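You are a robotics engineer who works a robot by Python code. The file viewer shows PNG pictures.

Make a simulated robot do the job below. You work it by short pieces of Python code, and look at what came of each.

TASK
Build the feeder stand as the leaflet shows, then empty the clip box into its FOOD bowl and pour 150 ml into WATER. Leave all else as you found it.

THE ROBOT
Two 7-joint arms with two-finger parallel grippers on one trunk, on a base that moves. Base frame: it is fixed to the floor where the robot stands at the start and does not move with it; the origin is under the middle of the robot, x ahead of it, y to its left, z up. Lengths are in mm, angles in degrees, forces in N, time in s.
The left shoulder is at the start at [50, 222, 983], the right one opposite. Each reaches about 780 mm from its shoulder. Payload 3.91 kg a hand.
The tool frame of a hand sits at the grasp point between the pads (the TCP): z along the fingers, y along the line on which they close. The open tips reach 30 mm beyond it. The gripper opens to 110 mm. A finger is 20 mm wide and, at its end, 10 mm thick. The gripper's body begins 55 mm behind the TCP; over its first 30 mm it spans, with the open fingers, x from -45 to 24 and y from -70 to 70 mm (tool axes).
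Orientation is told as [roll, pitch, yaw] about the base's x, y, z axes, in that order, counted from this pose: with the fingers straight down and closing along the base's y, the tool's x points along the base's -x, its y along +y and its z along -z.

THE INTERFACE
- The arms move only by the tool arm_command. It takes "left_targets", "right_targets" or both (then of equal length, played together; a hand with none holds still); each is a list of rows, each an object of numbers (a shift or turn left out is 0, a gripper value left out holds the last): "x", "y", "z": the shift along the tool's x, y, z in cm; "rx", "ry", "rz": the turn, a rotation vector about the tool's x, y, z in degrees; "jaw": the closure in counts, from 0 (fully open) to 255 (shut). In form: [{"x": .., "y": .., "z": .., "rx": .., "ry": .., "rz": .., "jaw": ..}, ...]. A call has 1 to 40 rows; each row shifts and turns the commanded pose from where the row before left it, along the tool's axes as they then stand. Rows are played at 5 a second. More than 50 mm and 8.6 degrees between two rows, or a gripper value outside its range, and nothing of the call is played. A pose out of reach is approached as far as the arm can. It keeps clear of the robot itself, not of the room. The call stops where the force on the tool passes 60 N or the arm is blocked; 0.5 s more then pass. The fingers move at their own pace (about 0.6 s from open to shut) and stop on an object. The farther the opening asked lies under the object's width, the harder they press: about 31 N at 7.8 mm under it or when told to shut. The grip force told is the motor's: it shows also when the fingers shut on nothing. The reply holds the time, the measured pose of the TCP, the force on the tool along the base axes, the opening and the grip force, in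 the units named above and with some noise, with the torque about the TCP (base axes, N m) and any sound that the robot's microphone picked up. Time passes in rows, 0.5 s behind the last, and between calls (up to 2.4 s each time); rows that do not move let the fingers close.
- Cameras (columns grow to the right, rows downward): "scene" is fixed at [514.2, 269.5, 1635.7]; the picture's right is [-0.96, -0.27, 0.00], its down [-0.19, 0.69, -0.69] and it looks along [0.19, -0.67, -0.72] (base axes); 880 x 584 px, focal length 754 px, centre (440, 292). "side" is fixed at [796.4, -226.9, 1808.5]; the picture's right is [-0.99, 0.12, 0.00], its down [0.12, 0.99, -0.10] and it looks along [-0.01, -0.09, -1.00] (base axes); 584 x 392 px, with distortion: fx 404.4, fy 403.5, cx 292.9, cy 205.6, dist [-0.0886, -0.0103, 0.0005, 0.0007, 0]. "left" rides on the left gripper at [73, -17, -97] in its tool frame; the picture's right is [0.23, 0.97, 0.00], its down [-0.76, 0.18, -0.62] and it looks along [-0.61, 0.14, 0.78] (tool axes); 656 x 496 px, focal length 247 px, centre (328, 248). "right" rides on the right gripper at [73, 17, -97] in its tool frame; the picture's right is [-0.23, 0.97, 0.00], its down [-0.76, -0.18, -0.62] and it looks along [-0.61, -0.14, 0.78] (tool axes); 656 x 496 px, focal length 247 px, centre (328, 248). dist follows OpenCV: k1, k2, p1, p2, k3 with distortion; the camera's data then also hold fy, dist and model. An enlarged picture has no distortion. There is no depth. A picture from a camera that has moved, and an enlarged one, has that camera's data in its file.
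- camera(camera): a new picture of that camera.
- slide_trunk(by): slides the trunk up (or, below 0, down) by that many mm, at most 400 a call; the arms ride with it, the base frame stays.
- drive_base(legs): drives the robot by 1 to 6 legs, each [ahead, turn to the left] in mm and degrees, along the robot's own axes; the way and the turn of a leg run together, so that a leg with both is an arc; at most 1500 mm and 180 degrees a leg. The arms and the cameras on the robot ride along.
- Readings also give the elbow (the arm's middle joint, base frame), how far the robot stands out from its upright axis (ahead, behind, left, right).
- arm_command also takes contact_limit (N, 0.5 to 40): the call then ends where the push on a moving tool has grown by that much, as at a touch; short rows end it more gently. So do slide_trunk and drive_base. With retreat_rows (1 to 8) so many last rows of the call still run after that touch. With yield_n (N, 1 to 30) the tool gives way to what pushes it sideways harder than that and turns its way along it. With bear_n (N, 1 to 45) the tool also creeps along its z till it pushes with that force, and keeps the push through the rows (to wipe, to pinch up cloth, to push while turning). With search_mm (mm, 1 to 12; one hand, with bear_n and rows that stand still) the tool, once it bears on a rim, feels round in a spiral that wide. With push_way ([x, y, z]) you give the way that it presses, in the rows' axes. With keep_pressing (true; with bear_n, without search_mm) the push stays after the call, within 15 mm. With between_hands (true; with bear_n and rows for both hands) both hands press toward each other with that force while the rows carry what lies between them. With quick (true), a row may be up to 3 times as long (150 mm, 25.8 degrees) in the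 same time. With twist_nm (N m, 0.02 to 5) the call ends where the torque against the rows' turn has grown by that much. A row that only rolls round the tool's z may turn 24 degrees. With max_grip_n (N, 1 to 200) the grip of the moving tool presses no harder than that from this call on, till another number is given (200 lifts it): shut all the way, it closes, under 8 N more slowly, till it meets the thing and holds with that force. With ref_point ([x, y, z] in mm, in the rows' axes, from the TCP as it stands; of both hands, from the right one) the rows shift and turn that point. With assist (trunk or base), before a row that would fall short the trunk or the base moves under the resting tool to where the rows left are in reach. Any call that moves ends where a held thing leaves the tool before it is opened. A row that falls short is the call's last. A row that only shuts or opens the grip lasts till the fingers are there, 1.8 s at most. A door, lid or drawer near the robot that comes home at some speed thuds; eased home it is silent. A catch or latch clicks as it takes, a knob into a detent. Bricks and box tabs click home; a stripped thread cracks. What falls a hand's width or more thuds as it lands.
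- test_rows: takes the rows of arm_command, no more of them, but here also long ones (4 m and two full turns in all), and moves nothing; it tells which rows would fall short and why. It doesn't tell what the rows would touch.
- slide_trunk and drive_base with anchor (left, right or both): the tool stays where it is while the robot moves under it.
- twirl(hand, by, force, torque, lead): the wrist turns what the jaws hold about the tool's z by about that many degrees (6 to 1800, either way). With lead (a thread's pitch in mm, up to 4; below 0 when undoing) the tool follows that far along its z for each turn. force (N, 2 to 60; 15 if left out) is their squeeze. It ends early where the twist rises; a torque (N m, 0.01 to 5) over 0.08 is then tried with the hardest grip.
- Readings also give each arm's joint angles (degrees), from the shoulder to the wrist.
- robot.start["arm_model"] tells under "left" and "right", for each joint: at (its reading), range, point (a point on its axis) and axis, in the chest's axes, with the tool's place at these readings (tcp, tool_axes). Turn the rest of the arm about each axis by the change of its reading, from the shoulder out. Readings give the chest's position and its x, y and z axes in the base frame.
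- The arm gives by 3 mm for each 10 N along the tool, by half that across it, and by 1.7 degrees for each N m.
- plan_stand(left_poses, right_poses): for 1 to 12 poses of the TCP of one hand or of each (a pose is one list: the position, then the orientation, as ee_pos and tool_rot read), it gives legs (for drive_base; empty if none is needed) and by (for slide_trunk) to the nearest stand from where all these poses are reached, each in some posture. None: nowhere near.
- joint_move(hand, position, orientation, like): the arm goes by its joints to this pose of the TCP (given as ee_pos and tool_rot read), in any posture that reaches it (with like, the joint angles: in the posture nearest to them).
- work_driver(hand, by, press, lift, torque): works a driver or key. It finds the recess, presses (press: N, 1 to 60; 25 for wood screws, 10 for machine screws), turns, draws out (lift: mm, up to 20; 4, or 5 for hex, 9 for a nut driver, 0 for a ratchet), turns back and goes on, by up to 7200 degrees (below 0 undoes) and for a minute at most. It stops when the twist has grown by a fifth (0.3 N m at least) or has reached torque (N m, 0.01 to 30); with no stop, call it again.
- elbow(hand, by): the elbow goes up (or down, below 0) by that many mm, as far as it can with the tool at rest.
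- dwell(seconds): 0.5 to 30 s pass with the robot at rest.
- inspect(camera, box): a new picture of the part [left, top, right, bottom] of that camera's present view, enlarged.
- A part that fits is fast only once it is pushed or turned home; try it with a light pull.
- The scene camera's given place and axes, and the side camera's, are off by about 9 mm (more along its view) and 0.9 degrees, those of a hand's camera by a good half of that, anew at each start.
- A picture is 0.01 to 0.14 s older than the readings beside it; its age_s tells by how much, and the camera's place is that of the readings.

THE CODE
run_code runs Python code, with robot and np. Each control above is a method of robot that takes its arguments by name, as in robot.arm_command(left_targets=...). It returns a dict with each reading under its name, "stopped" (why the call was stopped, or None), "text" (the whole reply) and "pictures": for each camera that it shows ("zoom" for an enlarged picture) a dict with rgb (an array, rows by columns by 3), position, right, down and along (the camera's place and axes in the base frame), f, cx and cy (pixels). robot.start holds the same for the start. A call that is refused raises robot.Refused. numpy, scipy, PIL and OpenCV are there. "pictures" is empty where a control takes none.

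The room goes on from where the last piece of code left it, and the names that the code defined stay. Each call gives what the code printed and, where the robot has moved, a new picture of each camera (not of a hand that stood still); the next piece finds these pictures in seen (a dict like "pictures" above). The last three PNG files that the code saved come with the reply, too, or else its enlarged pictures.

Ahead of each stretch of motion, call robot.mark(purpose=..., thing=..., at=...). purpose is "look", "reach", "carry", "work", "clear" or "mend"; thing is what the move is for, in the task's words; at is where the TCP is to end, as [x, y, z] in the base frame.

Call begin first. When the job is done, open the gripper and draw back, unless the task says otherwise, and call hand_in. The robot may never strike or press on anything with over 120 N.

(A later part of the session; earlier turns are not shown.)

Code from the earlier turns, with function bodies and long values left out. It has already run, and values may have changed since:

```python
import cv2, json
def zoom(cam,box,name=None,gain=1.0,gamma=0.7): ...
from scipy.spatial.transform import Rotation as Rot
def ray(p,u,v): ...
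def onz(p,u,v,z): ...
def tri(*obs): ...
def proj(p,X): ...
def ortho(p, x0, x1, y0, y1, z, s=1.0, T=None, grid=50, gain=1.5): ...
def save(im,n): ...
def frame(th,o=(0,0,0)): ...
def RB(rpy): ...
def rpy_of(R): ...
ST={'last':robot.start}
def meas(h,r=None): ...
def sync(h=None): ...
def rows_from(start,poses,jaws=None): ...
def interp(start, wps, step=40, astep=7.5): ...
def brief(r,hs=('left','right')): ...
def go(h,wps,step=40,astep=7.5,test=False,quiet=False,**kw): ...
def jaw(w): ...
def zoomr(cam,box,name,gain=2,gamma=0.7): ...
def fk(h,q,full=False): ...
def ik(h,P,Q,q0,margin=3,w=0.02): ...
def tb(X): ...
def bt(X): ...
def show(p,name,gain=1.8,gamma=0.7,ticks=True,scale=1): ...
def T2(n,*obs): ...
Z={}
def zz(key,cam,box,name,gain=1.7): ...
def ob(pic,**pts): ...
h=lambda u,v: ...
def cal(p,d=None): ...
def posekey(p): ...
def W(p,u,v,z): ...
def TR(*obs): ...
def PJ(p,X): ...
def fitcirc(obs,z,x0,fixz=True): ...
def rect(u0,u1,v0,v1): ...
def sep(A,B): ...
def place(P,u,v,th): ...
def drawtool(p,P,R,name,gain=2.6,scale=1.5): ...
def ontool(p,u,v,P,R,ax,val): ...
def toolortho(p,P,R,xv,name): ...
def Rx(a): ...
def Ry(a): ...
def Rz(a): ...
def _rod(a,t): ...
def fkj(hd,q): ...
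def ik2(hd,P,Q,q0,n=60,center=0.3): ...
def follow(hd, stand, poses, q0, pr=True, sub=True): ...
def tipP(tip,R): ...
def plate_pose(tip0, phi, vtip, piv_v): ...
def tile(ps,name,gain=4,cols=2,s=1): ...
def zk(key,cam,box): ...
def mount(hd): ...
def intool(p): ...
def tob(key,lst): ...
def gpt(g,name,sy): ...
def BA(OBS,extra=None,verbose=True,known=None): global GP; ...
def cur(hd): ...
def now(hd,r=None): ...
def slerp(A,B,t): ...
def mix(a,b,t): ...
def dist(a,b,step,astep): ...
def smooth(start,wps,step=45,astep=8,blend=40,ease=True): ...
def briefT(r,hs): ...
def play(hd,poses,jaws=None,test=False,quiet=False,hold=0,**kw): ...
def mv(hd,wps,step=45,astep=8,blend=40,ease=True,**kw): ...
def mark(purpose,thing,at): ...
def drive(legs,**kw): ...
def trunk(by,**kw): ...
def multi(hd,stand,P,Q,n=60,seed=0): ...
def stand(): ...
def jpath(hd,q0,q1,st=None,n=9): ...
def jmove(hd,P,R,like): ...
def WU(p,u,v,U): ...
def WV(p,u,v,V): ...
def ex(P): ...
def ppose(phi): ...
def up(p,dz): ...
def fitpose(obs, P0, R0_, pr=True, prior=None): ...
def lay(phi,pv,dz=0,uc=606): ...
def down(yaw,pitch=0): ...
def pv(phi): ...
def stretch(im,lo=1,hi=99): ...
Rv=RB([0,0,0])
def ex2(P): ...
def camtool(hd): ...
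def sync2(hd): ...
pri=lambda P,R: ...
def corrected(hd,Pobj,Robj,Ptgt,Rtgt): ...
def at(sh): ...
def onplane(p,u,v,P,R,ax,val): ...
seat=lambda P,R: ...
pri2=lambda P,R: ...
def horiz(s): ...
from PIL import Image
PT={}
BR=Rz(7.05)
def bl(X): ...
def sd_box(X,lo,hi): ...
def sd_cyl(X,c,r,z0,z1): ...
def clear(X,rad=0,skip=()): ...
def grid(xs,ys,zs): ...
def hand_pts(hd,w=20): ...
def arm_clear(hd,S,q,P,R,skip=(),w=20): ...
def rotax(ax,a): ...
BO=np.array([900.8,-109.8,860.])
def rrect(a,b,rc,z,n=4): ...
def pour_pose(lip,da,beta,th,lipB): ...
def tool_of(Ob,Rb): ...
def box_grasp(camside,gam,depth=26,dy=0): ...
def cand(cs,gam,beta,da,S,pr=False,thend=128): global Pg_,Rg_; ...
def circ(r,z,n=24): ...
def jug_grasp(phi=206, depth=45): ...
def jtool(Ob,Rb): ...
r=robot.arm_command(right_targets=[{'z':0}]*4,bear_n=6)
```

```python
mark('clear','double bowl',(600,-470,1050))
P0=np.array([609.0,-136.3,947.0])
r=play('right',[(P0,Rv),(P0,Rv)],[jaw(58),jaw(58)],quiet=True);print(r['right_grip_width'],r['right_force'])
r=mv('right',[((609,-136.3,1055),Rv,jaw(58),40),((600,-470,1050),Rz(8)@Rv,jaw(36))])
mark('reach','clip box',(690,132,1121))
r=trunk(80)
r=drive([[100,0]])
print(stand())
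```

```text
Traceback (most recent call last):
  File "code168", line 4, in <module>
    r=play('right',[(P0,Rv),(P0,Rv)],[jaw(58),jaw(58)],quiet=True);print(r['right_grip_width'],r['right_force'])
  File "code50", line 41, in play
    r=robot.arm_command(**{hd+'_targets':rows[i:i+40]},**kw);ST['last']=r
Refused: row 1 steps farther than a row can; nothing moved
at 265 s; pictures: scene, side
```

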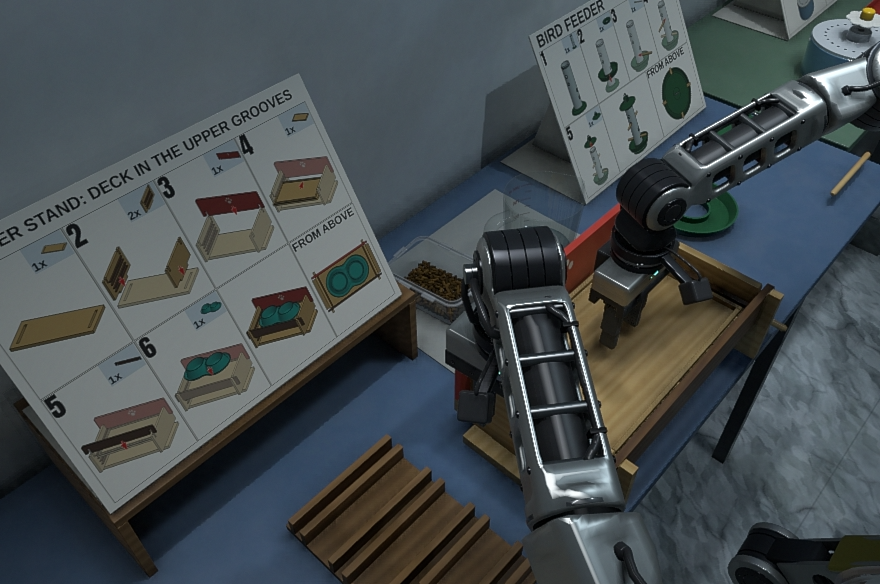

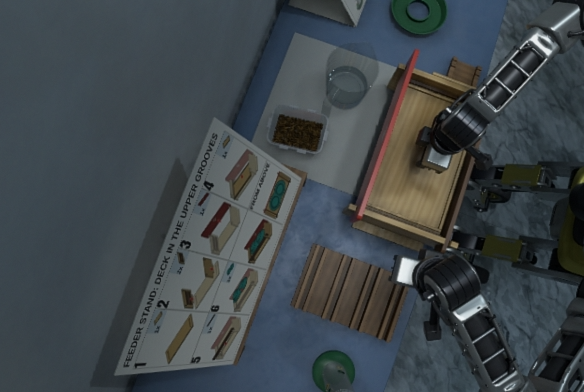

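```python
print(cur('right'));print(now('right'));print(cur('left'));print(now('left'));print(Rv)
```

```text
(array([ 609. , -136.4,  946.4]), array([[ 0.,  1.,  0.],
       [ 1., -0.,  0.],
       [ 0., -0., -1.]]))
(array([ 609. , -136.4,  946.4]), array([[ 0.,  1.,  0.],
       [ 1., -0.,  0.],
       [ 0., -0., -1.]]))
(array([ 590.,  130., 1040.]), array([[-0.1,  1. ,  0. ],
       [ 1. ,  0.1,  0. ],
       [ 0. ,  0. , -1. ]]))
(array([ 587.9,  129.6, 1042. ]), array([[ 1. ,  0.1,  0. ],
       [ 0.1, -1. ,  0. ],
       [ 0. , -0. , -1. ]]))
[[-1.  0.  0.]
 [ 0.  1.  0.]
 [ 0.  0. -1.]]
at 265 s; pictures: none, as the robot has not moved
```

```python
import types
used=set()
for n,f in list(globals().items()):
    if isinstance(f,types.FunctionType):
        def names(co):
            s=set(co.co_names)
            for c_ in co.co_consts:
                if isinstance(c_,types.CodeType): s|=names(c_)
            return s
        used|={k for k in names(f.__code__) if k in globals() and not isinstance(globals()[k],(types.FunctionType,types.ModuleType,type))}
print(sorted(used))
R0=np.diag([-1.,1,-1]);sync('right')
print(cur('right'),now('left'),down(0))
```

```text
['AM', 'BC', 'BO', 'BOXP', 'BR', 'CAL', 'CMD', 'CY', 'G0', 'GP', 'GS', 'LF', 'OB', 'OBS', 'PIV', 'Pc', 'Pg_', 'Pj_', 'Pt', 'R0', 'RTT', 'Rc', 'Rg_', 'Rj_', 'Rp', 'Rr', 'Rt', 'ST', 'TOBS', 'TT', 'WOBS', 'Z', 'ZT', '_A', '_P', 'full', 'qL', 'r_', 'rel', 'robot', 't0', 'x', 'zs']
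(array([ 609. , -136.4,  946.4]), array([[-1.,  0.,  0.],
       [ 0.,  1.,  0.],
       [-0.,  0., -1.]])) (array([ 587.9,  129.6, 1042. ]), array([[-0.1,  1. ,  0. ],
       [ 1. ,  0.1,  0. ],
       [ 0. ,  0. , -1. ]])) [[-1.  0.  0.]
 [ 0.  1.  0.]
 [ 0.  0. -1.]]
at 265 s; pictures: none, as the robot has not moved
```

```python
mark('clear','double bowl',(600,-470,1050))
Pq=np.array([609.0,-136.3,947.0])
r=play('right',[(Pq,Rv),(Pq,Rv)],[jaw(58),jaw(58)],quiet=True);print(r['right_grip_width'],r['right_force'])
r=mv('right',[((609,-136.3,1055),Rv,jaw(58),40),((600,-470,1050),Rz(8)@Rv,jaw(36))])
mark('reach','clip box',(690,132,1121))
r=trunk(80)
r=drive([[100,0]])
print(stand())
```

```text
57.7 [-0.1, -0.9, -0.7]
right P [ 601.1 -469.9 1049. ] tip [ 600.9 -470.  1019. ] rpy [0.  0.3 7.9] F [ 0.5 -0.4 -0.3] T [0.01, 0.04, -0.04] w 35.6 g 0.0 el [ 367.6 -627.9 1188.6] q [136.8, 55.6, -119.3, 96.2, 115.9, -98.6, 29.8]
  stopped: None | t 268.0 | base [ 169.9 -178.2 1061.4] 1.5 {}
left P [ 589.6  128.4 1119.6] tip [ 589.6  128.4 1089.6] rpy [  0.    0.  -84.9] F [0.  0.1 0.1] T [-0.01, -0.03, 0.03] w 34.6 g 0.1 el [ 359.7  288.1 1234.5] q [122.1, 56.4, -100.8, 96.5, 109.4, -103.9, -45.8]
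right P [ 600.5 -469.3 1127.3] tip [ 600.3 -469.5 1097.3] rpy [-0.2  0.5  7.8] F [ 0.7 -0.9  0.1] T [0.01, -0.0, 0.04] w 35.6 g 0.1 el [ 364.4 -629.  1272.6] q [138.1, 55.1, -121.1, 96.3, 116.6, -97.9, 29.7]
  stopped: None | t 269.6 | base [ 171.8 -176.9 1140.4] 2.0 {}
left P [ 687.5  133.3 1120.2] tip [ 687.5  133.3 1090.2] rpy [  0.    0.  -84.9] F [0.8 0.5 0.4] T [-0.01, 0.04, -0.04] w 34.6 g 0.2 el [ 457.9  290.3 1233.7] q [122.2, 56.4, -100.8, 96.5, 109.4, -104.0, -45.8]
right P [ 699.5 -464.5 1126.6] tip [ 699.3 -464.7 1096.6] rpy [-0.2  0.5  7.8] F [-0.1 -0.5  0.4] T [-0.0, -0.01, 0.02] w 35.6 g 0.0 el [ 461.5 -622.7 1271.9] q [138.2, 55.0, -121.1, 96.3, 116.6, -98.0, 29.7]
  stopped: None | t 271.0 | base [ 271.2 -174.1 1140.9] 1.8 {}
(np.float64(271.22321691054447), np.float64(-174.14826042397246), 1.8000000000000007, 1140.9)
at 271 s; pictures: scene, right, left, side
```

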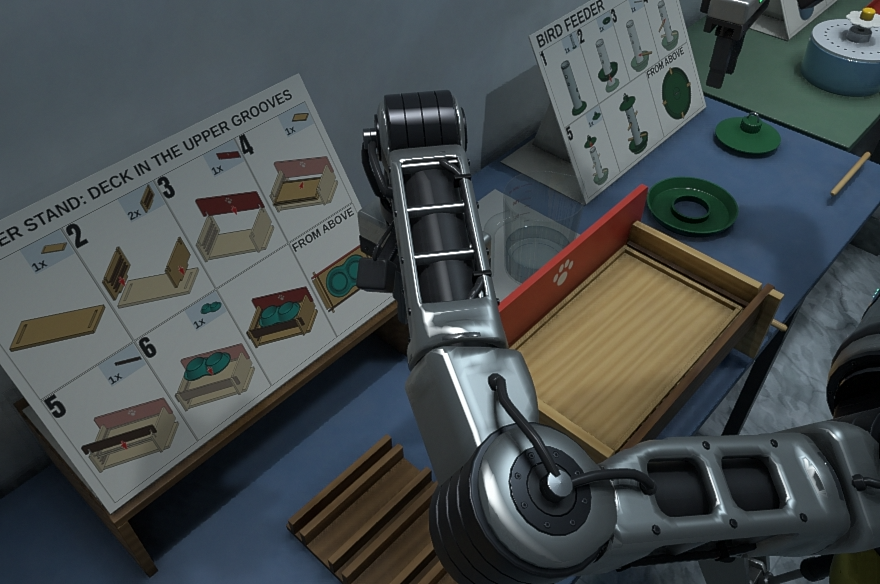

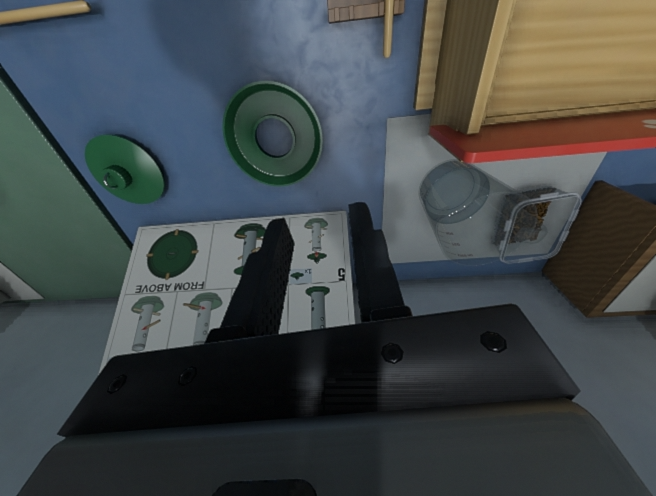

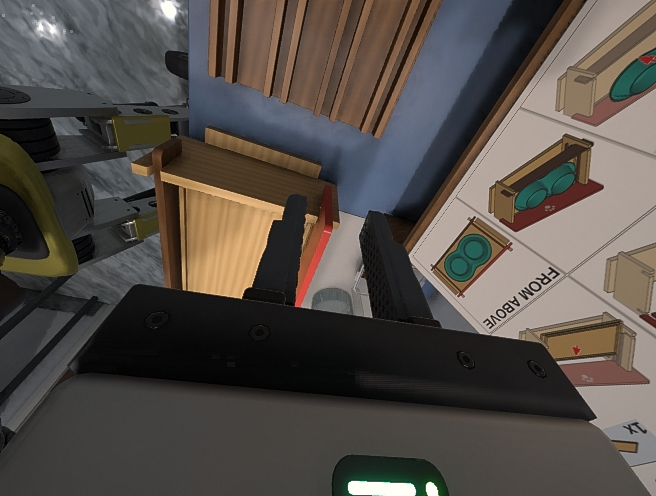

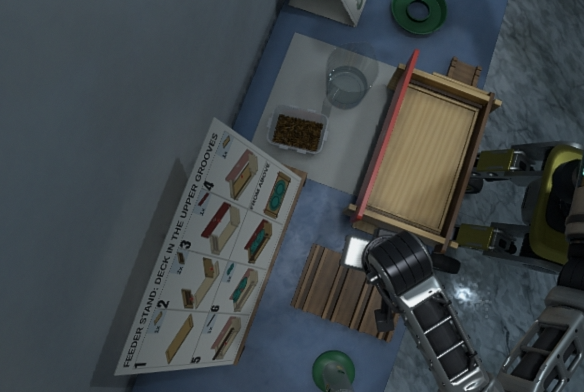

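```python
ks=[]
for k,p in Z.items():
    try:
        im=p['rgb'].astype(float);R_,G_,B_=im[...,0],im[...,1],im[...,2]
        m=((R_>1.7*G_)&(G_>1.5*B_)&(R_>50)).mean()
        ks.append((round(m,3),k,p.get('cam')))
    except Exception as ex: pass
ks.sort(reverse=True);print(len(ks),ks[:24])
ims=[]
for m,k,cn in ks[:12]:
    im=(np.clip(Z[k]['rgb']/255*1.8,0,1)**0.75*255).astype(np.uint8);im=cv2.resize(im,(400,300));cv2.putText(im,k,(5,20),0,0.7,(255,255,0),2);ims.append(im)
Image.fromarray(np.vstack([np.hstack(ims[i:i+4]) for i in (0,4,8)])).save('a.png')
```

```text
109 [(np.float64(0.107), 'm3', 'right'), (np.float64(0.082), 'g1', 'scene'), (np.float64(0.065), 'b3', 'scene'), (np.float64(0.043), 'sc2', 'scene'), (np.float64(0.043), 'm2', 'right'), (np.float64(0.04), 'g5', 'scene'), (np.float64(0.039), 'fr1', 'right'), (np.float64(0.034), 'b1', 'scene'), (np.float64(0.033), 'l4c', 'left'), (np.float64(0.03), 'd4', 'scene'), (np.float64(0.026), 'd6', 'scene'), (np.float64(0.016), 'g3', 'scene'), (np.float64(0.015), 'e1', 'scene'), (np.float64(0.006), 'h1', 'scene'), (np.float64(0.004), 'r5a', 'right'), (np.float64(0.004), 'fl2', 'left'), (np.float64(0.002), 'p7', 'left'), (np.float64(0.002), 'm5', 'scene'), (np.float64(0.002), 'l2b', 'left'), (np.float64(0.002), 'fl1', 'left'), (np.float64(0.0), 'st2', 'side'), (np.float64(0.0), 'st1', 'scene'), (np.float64(0.0), 'sr2', 'right'), (np.float64(0.0), 'sr1', 'right')]
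at 271 s; pictures: a.png
```

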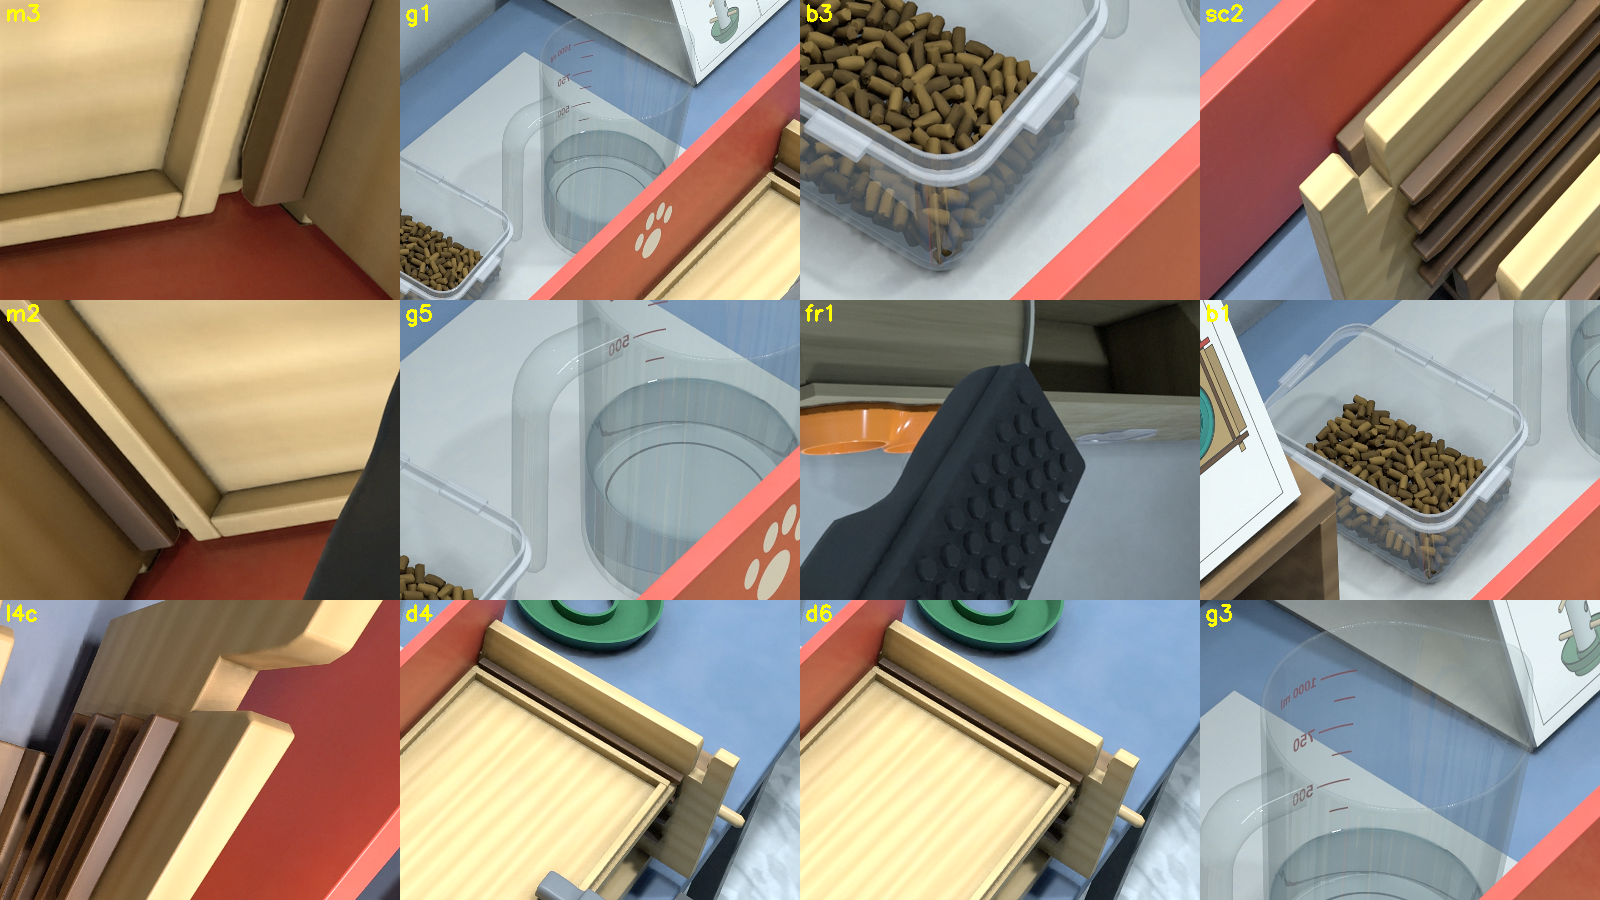

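```python
print(list(Z.keys()))
show(Z['fl2'],'a.png',1.8,0.75,False);show(Z['fl1'],'b.png',1.8,0.75,False);show(Z['p7'],'c.png',1.8,0.75,False)
```

```text
['sd1', 'sd2', 'sd3', 'sc1', 'sc2', 'sc3', 'l2a', 'l2b', 'l2c', 'sd4', 'sc4', 'sd5', 'sd6', 'sc6', 'sd7', 'g1', 'g2', 'g3', 'g4', 'g5', 'rb', 'fl1', 'fl2', 'sl1', 'sl2', 'fr1', 'fr2', 'sr1', 'sr2', 'r5a', 'r5b', 'r5c', 'r6a', 'r7a', 'l3a', 'l3b', 'l3c', 'r8a', 'p1', 'p2', 'p3', 'p4', 'p5', 'p6', 'p7', 'p8', 'lf', 'lg', 'inv', 'b1', 'b2', 'b3', 'l4a', 'l4b', 'l4c', 'q1', 'q2', 'q3', 'q2b', 'q2c', 'q4', 'q5', 'q6', 'q7', 'q8', 'n1', 'n2', 'n3', 'k0', 'k1', 'm1', 'm2', 'm3', 'm4', 'k2', 'k3', 'm5', 'st1', 'st2', 'd0', 'd1', 'd2', 'd3', 'd4', 'e1', 'e2', 'e3', 'e4', 'e5', 'e6', 'd5', 'j1', 'j2', 'j3', 'j4', 'j5', 'j6', 'd6', 'd7', 'f1', 'f2', 'f3', 'f4', 'b4', 'h1', 'h2', 'l1', 'l2', 'l3']
at 271 s; pictures: a.png, b.png, c.png
```

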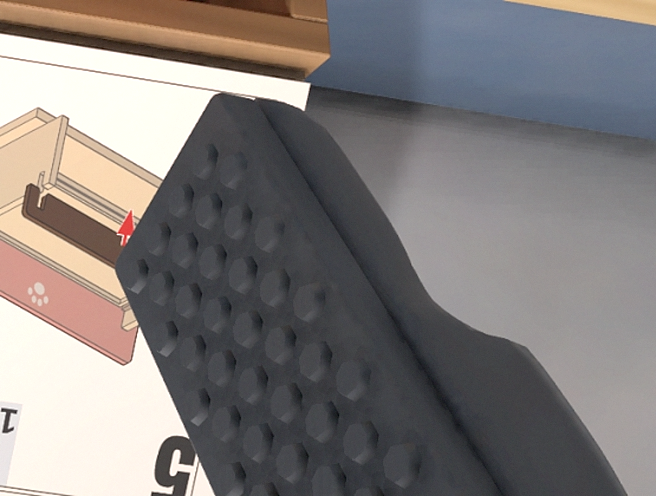

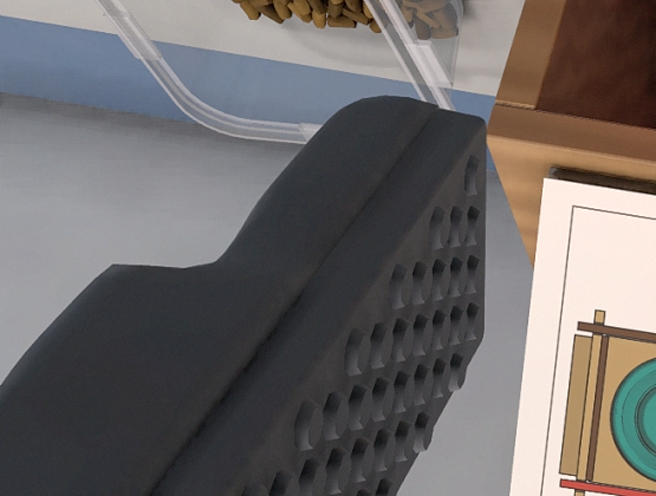

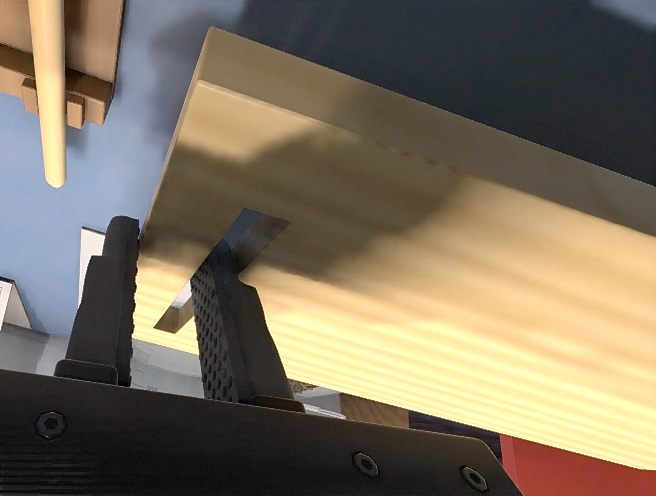

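```python
def avg(cam,box,n=4):
    return np.mean([robot.inspect(camera=cam,box=box)['pictures']['zoom']['rgb'].astype(float) for _ in range(n)],0)
n1=avg('side',[340,40,520,270]);n2=avg('scene',[440,170,800,540])
for nm,new,old in (('a.png',n1,Z['h2']['rgb']),('b.png',n2,Z['h1']['rgb'])):
    new_=cv2.GaussianBlur(new,(0,0),0.8);old_=cv2.GaussianBlur(old.astype(float),(0,0),0.8)
    ratio=np.log((new_+5)/(old_+5));ratio-=cv2.GaussianBlur(ratio,(0,0),12)
    Image.fromarray(np.clip(128+ratio*900,0,255).astype(np.uint8)).save(nm)
zz('n4','scene',[520,240,760,460],'c.png',1.6);
```

```text
at 271 s; pictures: a.png, b.png, c.png
```

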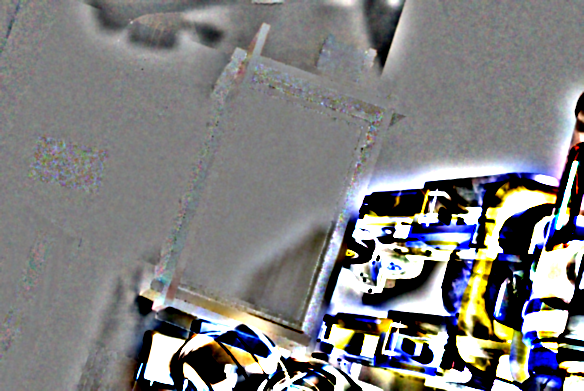

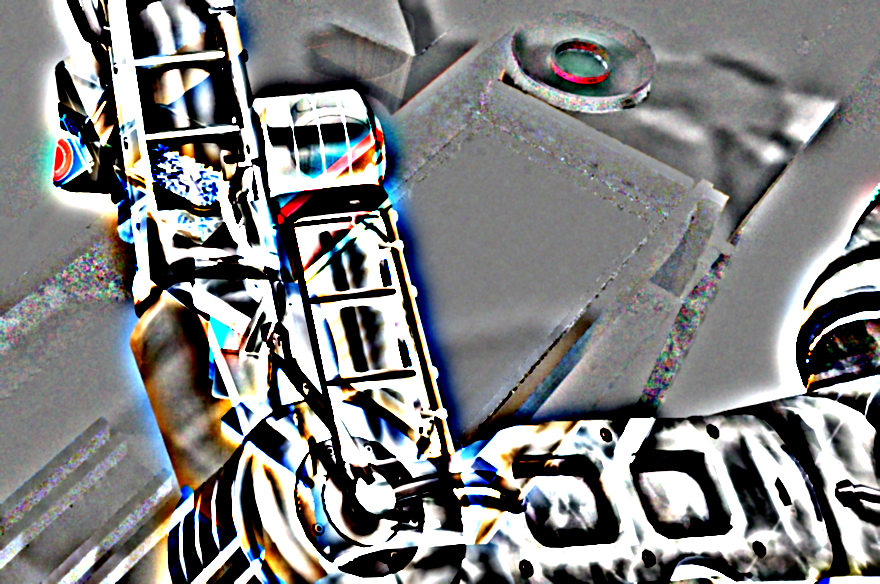

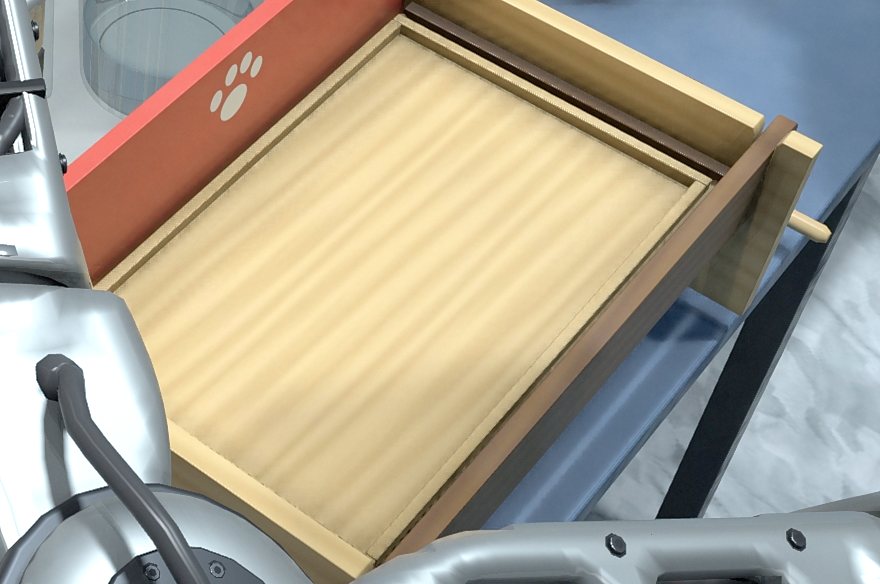

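```python
Pg_,Rg_=box_grasp(1,10,25,3)
PG,RG=tool_of(BO,BR);print(PG,np.round(RG,2))
def audit(hd,poses,q0,objf=None,objP=None,skip=(),w=24,every=1):
    S=stand();o=follow(hd,S,poses[::every],q0,pr=False);out=[]
    for k,(x_,p_) in enumerate(zip(o,poses[::every])):
        ac=arm_clear(hd,S,x_[0],*p_,skip=skip,w=w);oc=None
        if objf is not None:
            Ob,Rb=objf(*p_);oc=clear(objP@Rb.T+Ob,skip=skip)
        print(k,np.round(p_[0]),'e%.0f m%.0f'%(x_[1],x_[2]),'el',np.round(x_[3]),'arm',ac,'obj',oc)
    return o
qL=np.array(ST['last']['left_joint angles'])
wps=[(PG-RG[:,2]*190+[-12,0,0],RG,jaw(32),70),(PG-RG[:,2]*45,RG,jaw(32))]
ps,js=smooth(cur('left'),wps,40);o=audit('left',ps,qL)
mv('left',wps+[(PG,RG)],step=40,test=True)
```

```text
[ 831.8 -114.4  864.9] [[-0.1  1.   0.1]
 [ 1.   0.1 -0.2]
 [-0.2  0.1 -1. ]]
0 [ 697.  115. 1114.] e0 m15 el [ 467.  284. 1244.] arm (107.1, 'back') obj None
1 [ 713.   82. 1104.] e0 m21 el [ 485.  268. 1251.] arm (86.3, 'back') obj None
2 [ 729.   48. 1093.] e0 m25 el [ 504.  250. 1253.] arm (73.5, 'back') obj None
3 [ 746.   15. 1082.] e0 m29 el [ 524.  230. 1253.] arm (63.4, 'back') obj None
4 [ 762.  -19. 1072.] e0 m33 el [ 542.  208. 1251.] arm (58.8, 'back') obj None
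5 [ 778.  -50. 1058.] e0 m37 el [ 559.  185. 1245.] arm (58.7, 'back') obj None
6 [ 793.  -76. 1033.] e0 m40 el [ 574.  164. 1233.] arm (62.5, 'back') obj None
7 [ 805.  -91. 1000.] e0 m40 el [ 585.  150. 1215.] arm (61.0, 'back') obj None
8 [814. -99. 963.] e0 m39 el [ 594.  140. 1194.] arm (39.3, 'back') obj None
9 [ 822. -105.  926.] e0 m39 el [ 600.  129. 1171.] arm (40.4, 'back') obj None
10 [ 826. -107.  909.] e0 m39 el [ 603.  123. 1159.] arm (42.2, 'back') obj None
test 12 every row is in reach
at 271 s; pictures: scene, side
```

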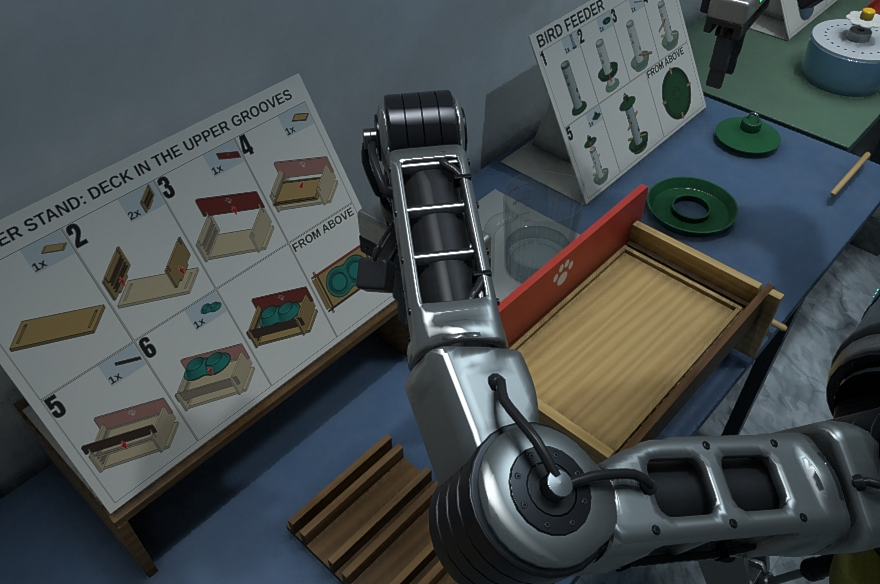

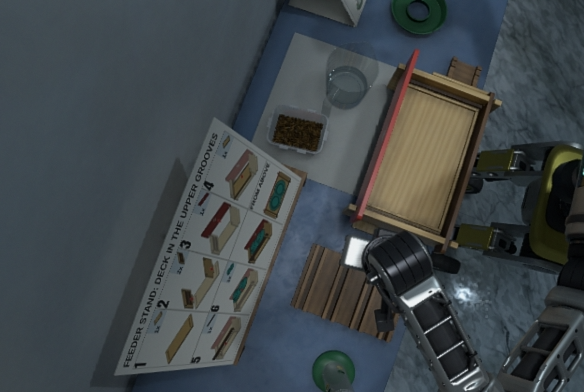

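```python
mark('reach','clip box',PG)
r=mv('left',wps,step=40)
zz('o1','left',[230,60,500,300],'a.png',1.6);
```

```text
left P [ 827.2 -106.3  909. ] tip [ 831.3 -111.1  879.7] rpy [  6.8 -10.  -84. ] F [-0.4  0.   0.7] T [0.03, 0.04, -0.01] w 31.8 g 0.0 el [ 605.4  122.  1155.3] q [94.1, 15.8, -106.2, 67.9, 99.7, -65.6, -34.9]
  stopped: None | t 274.3 | base [ 271.8 -174.1 1139.6] 1.8 {}
at 274 s; pictures: scene, left, side, a.png
```

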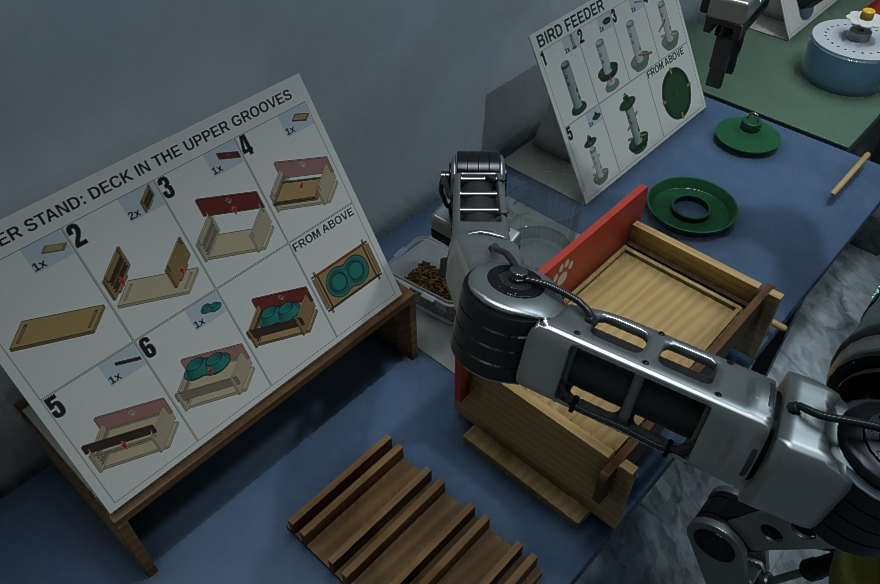

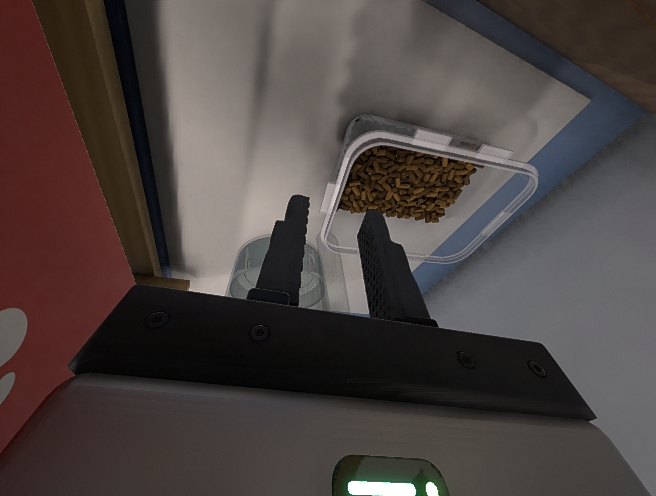

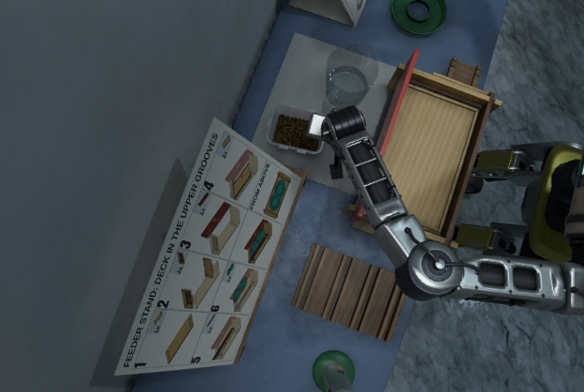

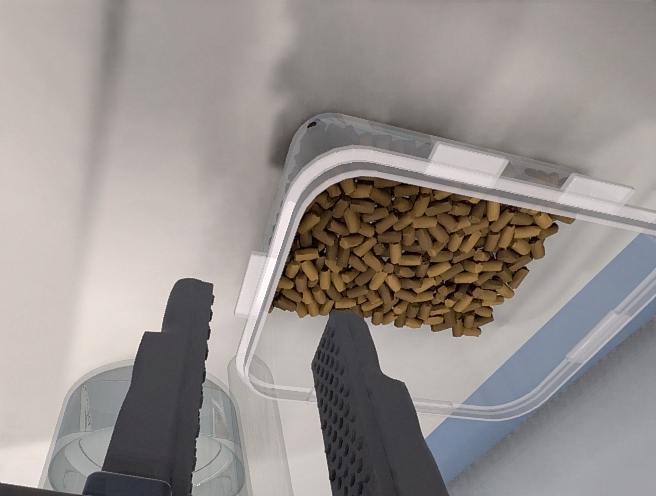

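```python
TABS={k:BR.T@(v[0]-BO) for k,v in PT.items()}
O1=Z['o1']
for k,px in [('near+',(251,252)),('near-',(235,315)),('Ln_n',(437,142)),('Ln_f',(509,160))]:
    print(k,np.round(PJ(O1,PT[k][0])[0]),px,W(O1,*px,853.8)-PT[k][0])
```

```text
near+ [246. 255.] (251, 252) [ 1.2  1.6 -0.1]
near- [229. 316.] (235, 315) [1.5 1.7 0.7]
Ln_n [430. 147.] (437, 142) [0.6 2.1 0.9]
Ln_f [496. 161.] (509, 160) [2.  2.  1.7]
at 274 s; pictures: none, as the robot has not moved
```

```python
PG2=PG+[0.5,1,0]
r=mv('left',[(PG2,RG,jaw(30))],step=18,quiet=True)
print(now('left')[0],r['left_force'],r['stopped'])
r=play('left',[(PG2,RG)]*4,[jaw(18),jaw(12),255,255],hold=1)
zz('o2','left',[230,40,620,330],'a.png',1.6);
```

```text
[ 832.4 -113.4  865.7] [-0.5, -0.1, -0.6] None
left P [ 832.5 -113.3  865.7] tip [ 836.5 -118.   836.3] rpy [  6.7  -9.9 -84. ] F [-0.  -0.1 -0.2] T [0.04, 0.02, -0.01] w 10.6 g 31.1 el [ 602.3  109.4 1122.9] q [88.7, 12.9, -106.6, 62.8, 97.3, -62.5, -36.4]
  stopped: None | t 276.9 | base [ 271.8 -174.1 1139.8] 1.8 {}
at 277 s; pictures: scene, left, side, a.png
```

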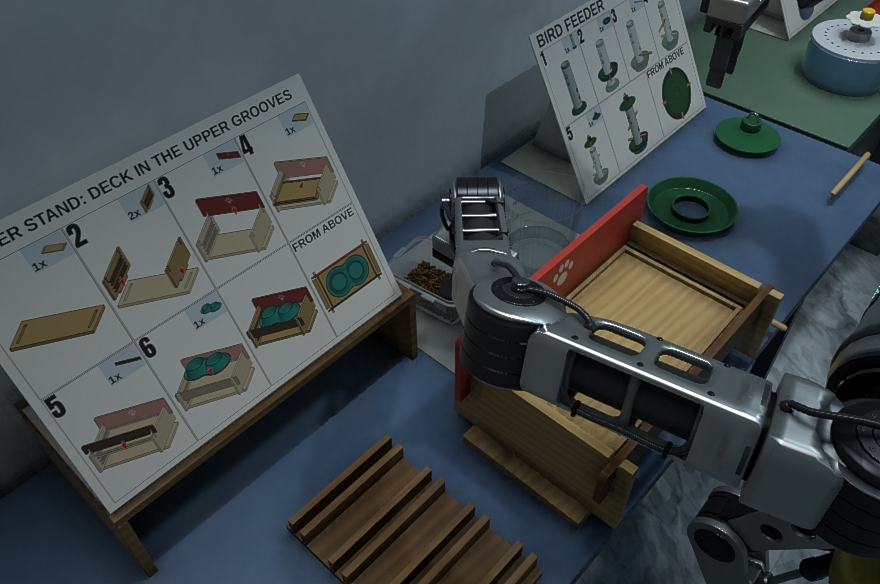

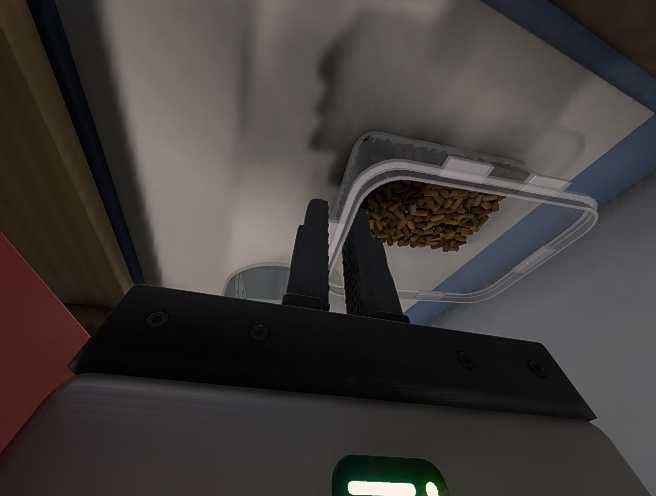

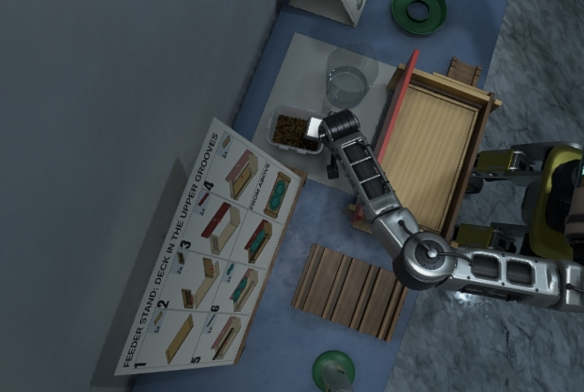

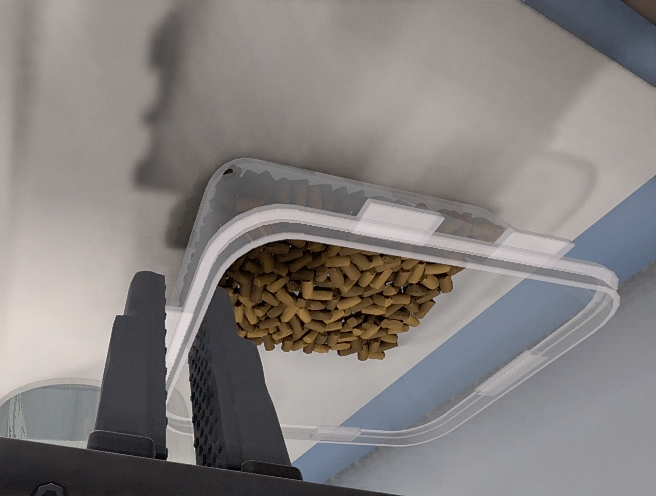

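```python
HAND0=now('left')
mark('carry','clip box',PG2+[-15,0,205])
r=mv('left',[(PG2+[-4,2,70],RG)],step=22,hold=2)
print(r.get('left_mean force'))
zz('o3','left',[230,40,620,330],'a.png',1.6)
zz('o4','left',[430,130,610,310],'b.png',1.6)
zz('o5','side',[255,95,335,165],'c.png',1.6);
```

```text
left P [ 829.5 -112.3  936.2] tip [ 833.4 -117.1  906.8] rpy [  6.5 -10.  -84. ] F [-0.1  0.  -0.4] T [0.01, 0.05, 0.01] w 10.6 g 31.4 el [ 599.3  116.3 1167.8] q [96.5, 15.1, -104.7, 67.2, 101.4, -68.6, -35.1]
  stopped: None | t 278.6 | base [ 271.8 -174.1 1136.2] 1.8 {}
[-0.18, 0.22, -0.53]
at 279 s; pictures: scene, left, side, a.png, b.png, c.png
```

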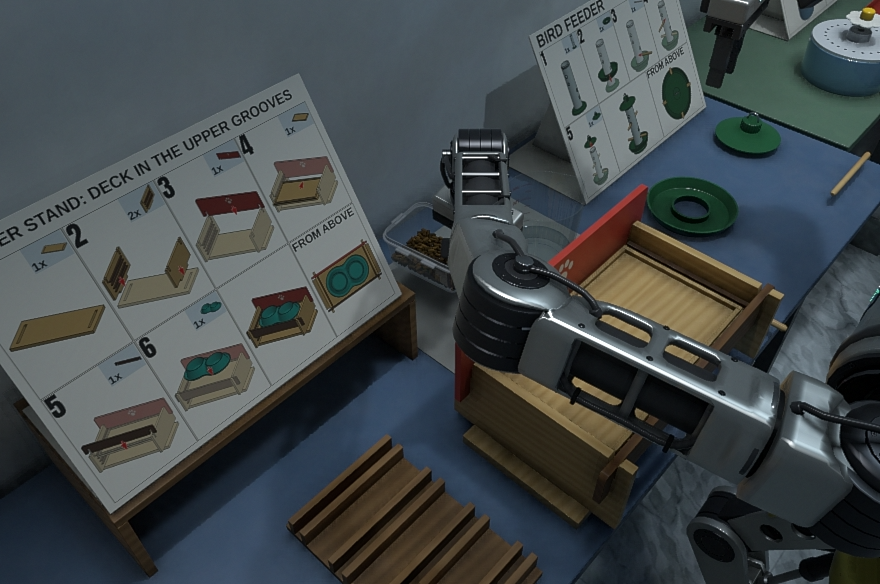

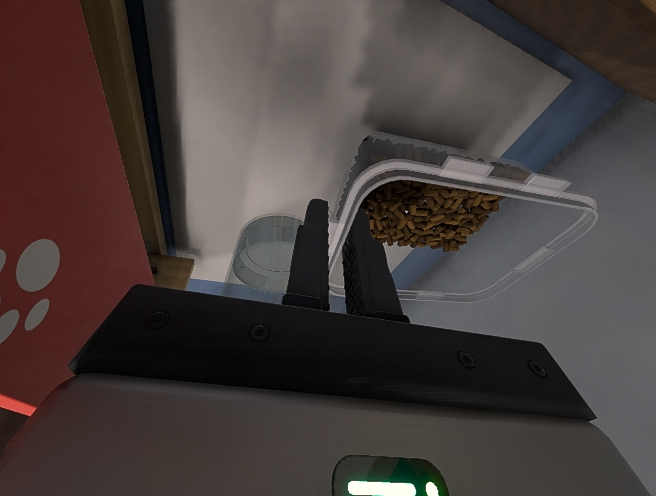

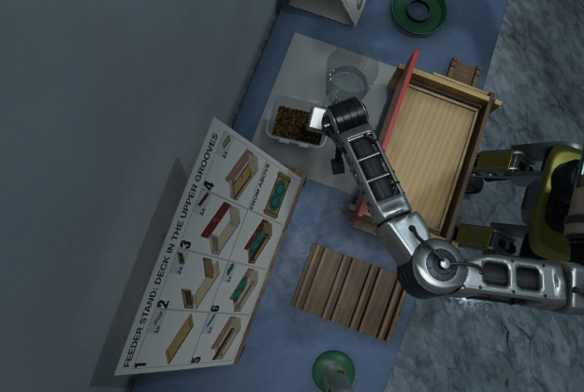

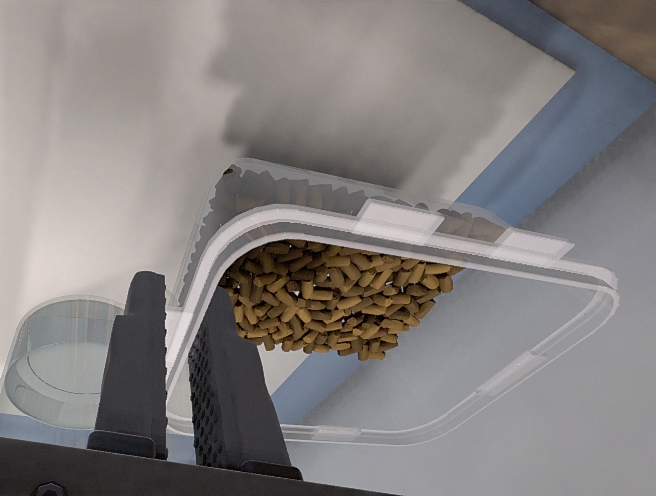

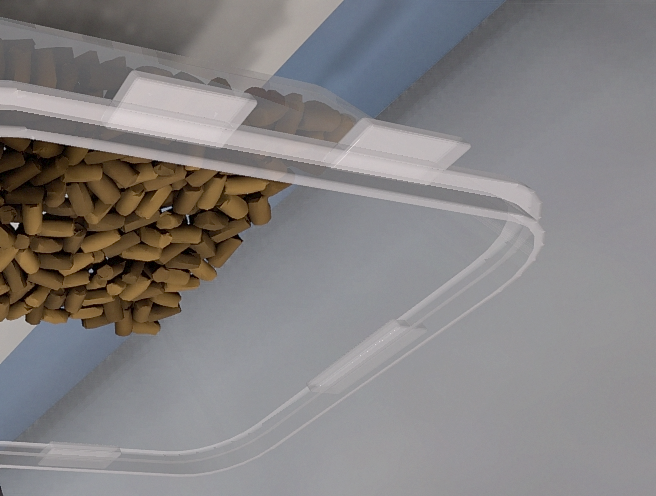

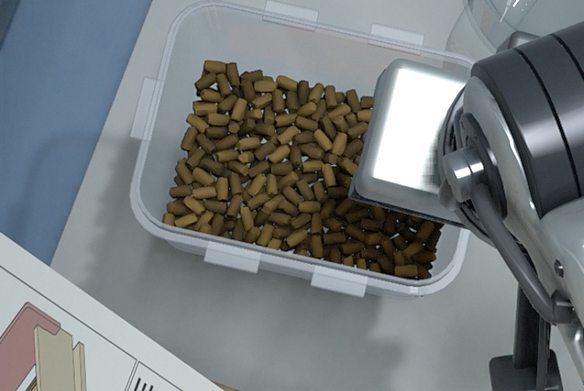

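```python
TM={'near+':(-73.4,13,-6),'near-':(-73.4,-13,-6),'far+':(73.4,12.7,-6),'far-':(73.4,-12.7,-6),'Ln_n':(-32.3,55.3,-6),'Ln_f':(-11,55.3,-6),'Lf_n':(11,55.3,-6),'Lf_f':(32.3,55.3,-6),'Rn_n':(-32.3,-55.5,-6),'Rn_f':(-11,-55.5,-6),'Rf_n':(11,-55.5,-6),'Rf_f':(32.3,-55.5,-6)}
O4,O5=Z['o4'],Z['o5']
obs=[(O4,p_,TM[k]) for k,p_ in [('Ln_n',(134,70)),('Ln_f',(256,97)),('Lf_n',(366,117)),('Lf_f',(471,146))]]+[(O5,p_,TM[k]) for k,p_ in [('Ln_n',(363,297)),('Ln_f',(310,286)),('Lf_n',(257,274)),('Lf_f',(204,262)),('far+',(130,136)),('far-',(145,77)),('Rf_f',(266,1)),('Rf_n',(318,12)),('Rn_f',(372,23)),('Rn_n',(424,35))]]
Pb,Rb=fitpose(obs,BO+[-3,1,70],BR)
Ph,Rh_=now('left')
print('planned',Pg_,'fitted',Rb.T@(Ph-Pb),'rot diff',Rot.from_matrix((Rb.T@Rh_)@Rg_.T).as_rotvec(degrees=True))
```

```text
fit [ 897.1 -107.2  931.4] [-1.02, -1.64, 7.32] res [ 0.   0.2 -0.8 -0.3  1.   1.8 -0.3 -1.3 -0.6  0.7  0.2  0.1 -0.1 -0.2
  0.7 -0.2 -0.2  0.6 -0.5 -0.1  0.9 -0.9  0.4 -0.3 -0.3  0.5 -0.8  0.5]
planned [-69.1   3.9   4.9] fitted [-67.6   3.4   6.8] rot diff [ 0.9  1.8 -0.2]
at 279 s; pictures: none, as the robot has not moved
```

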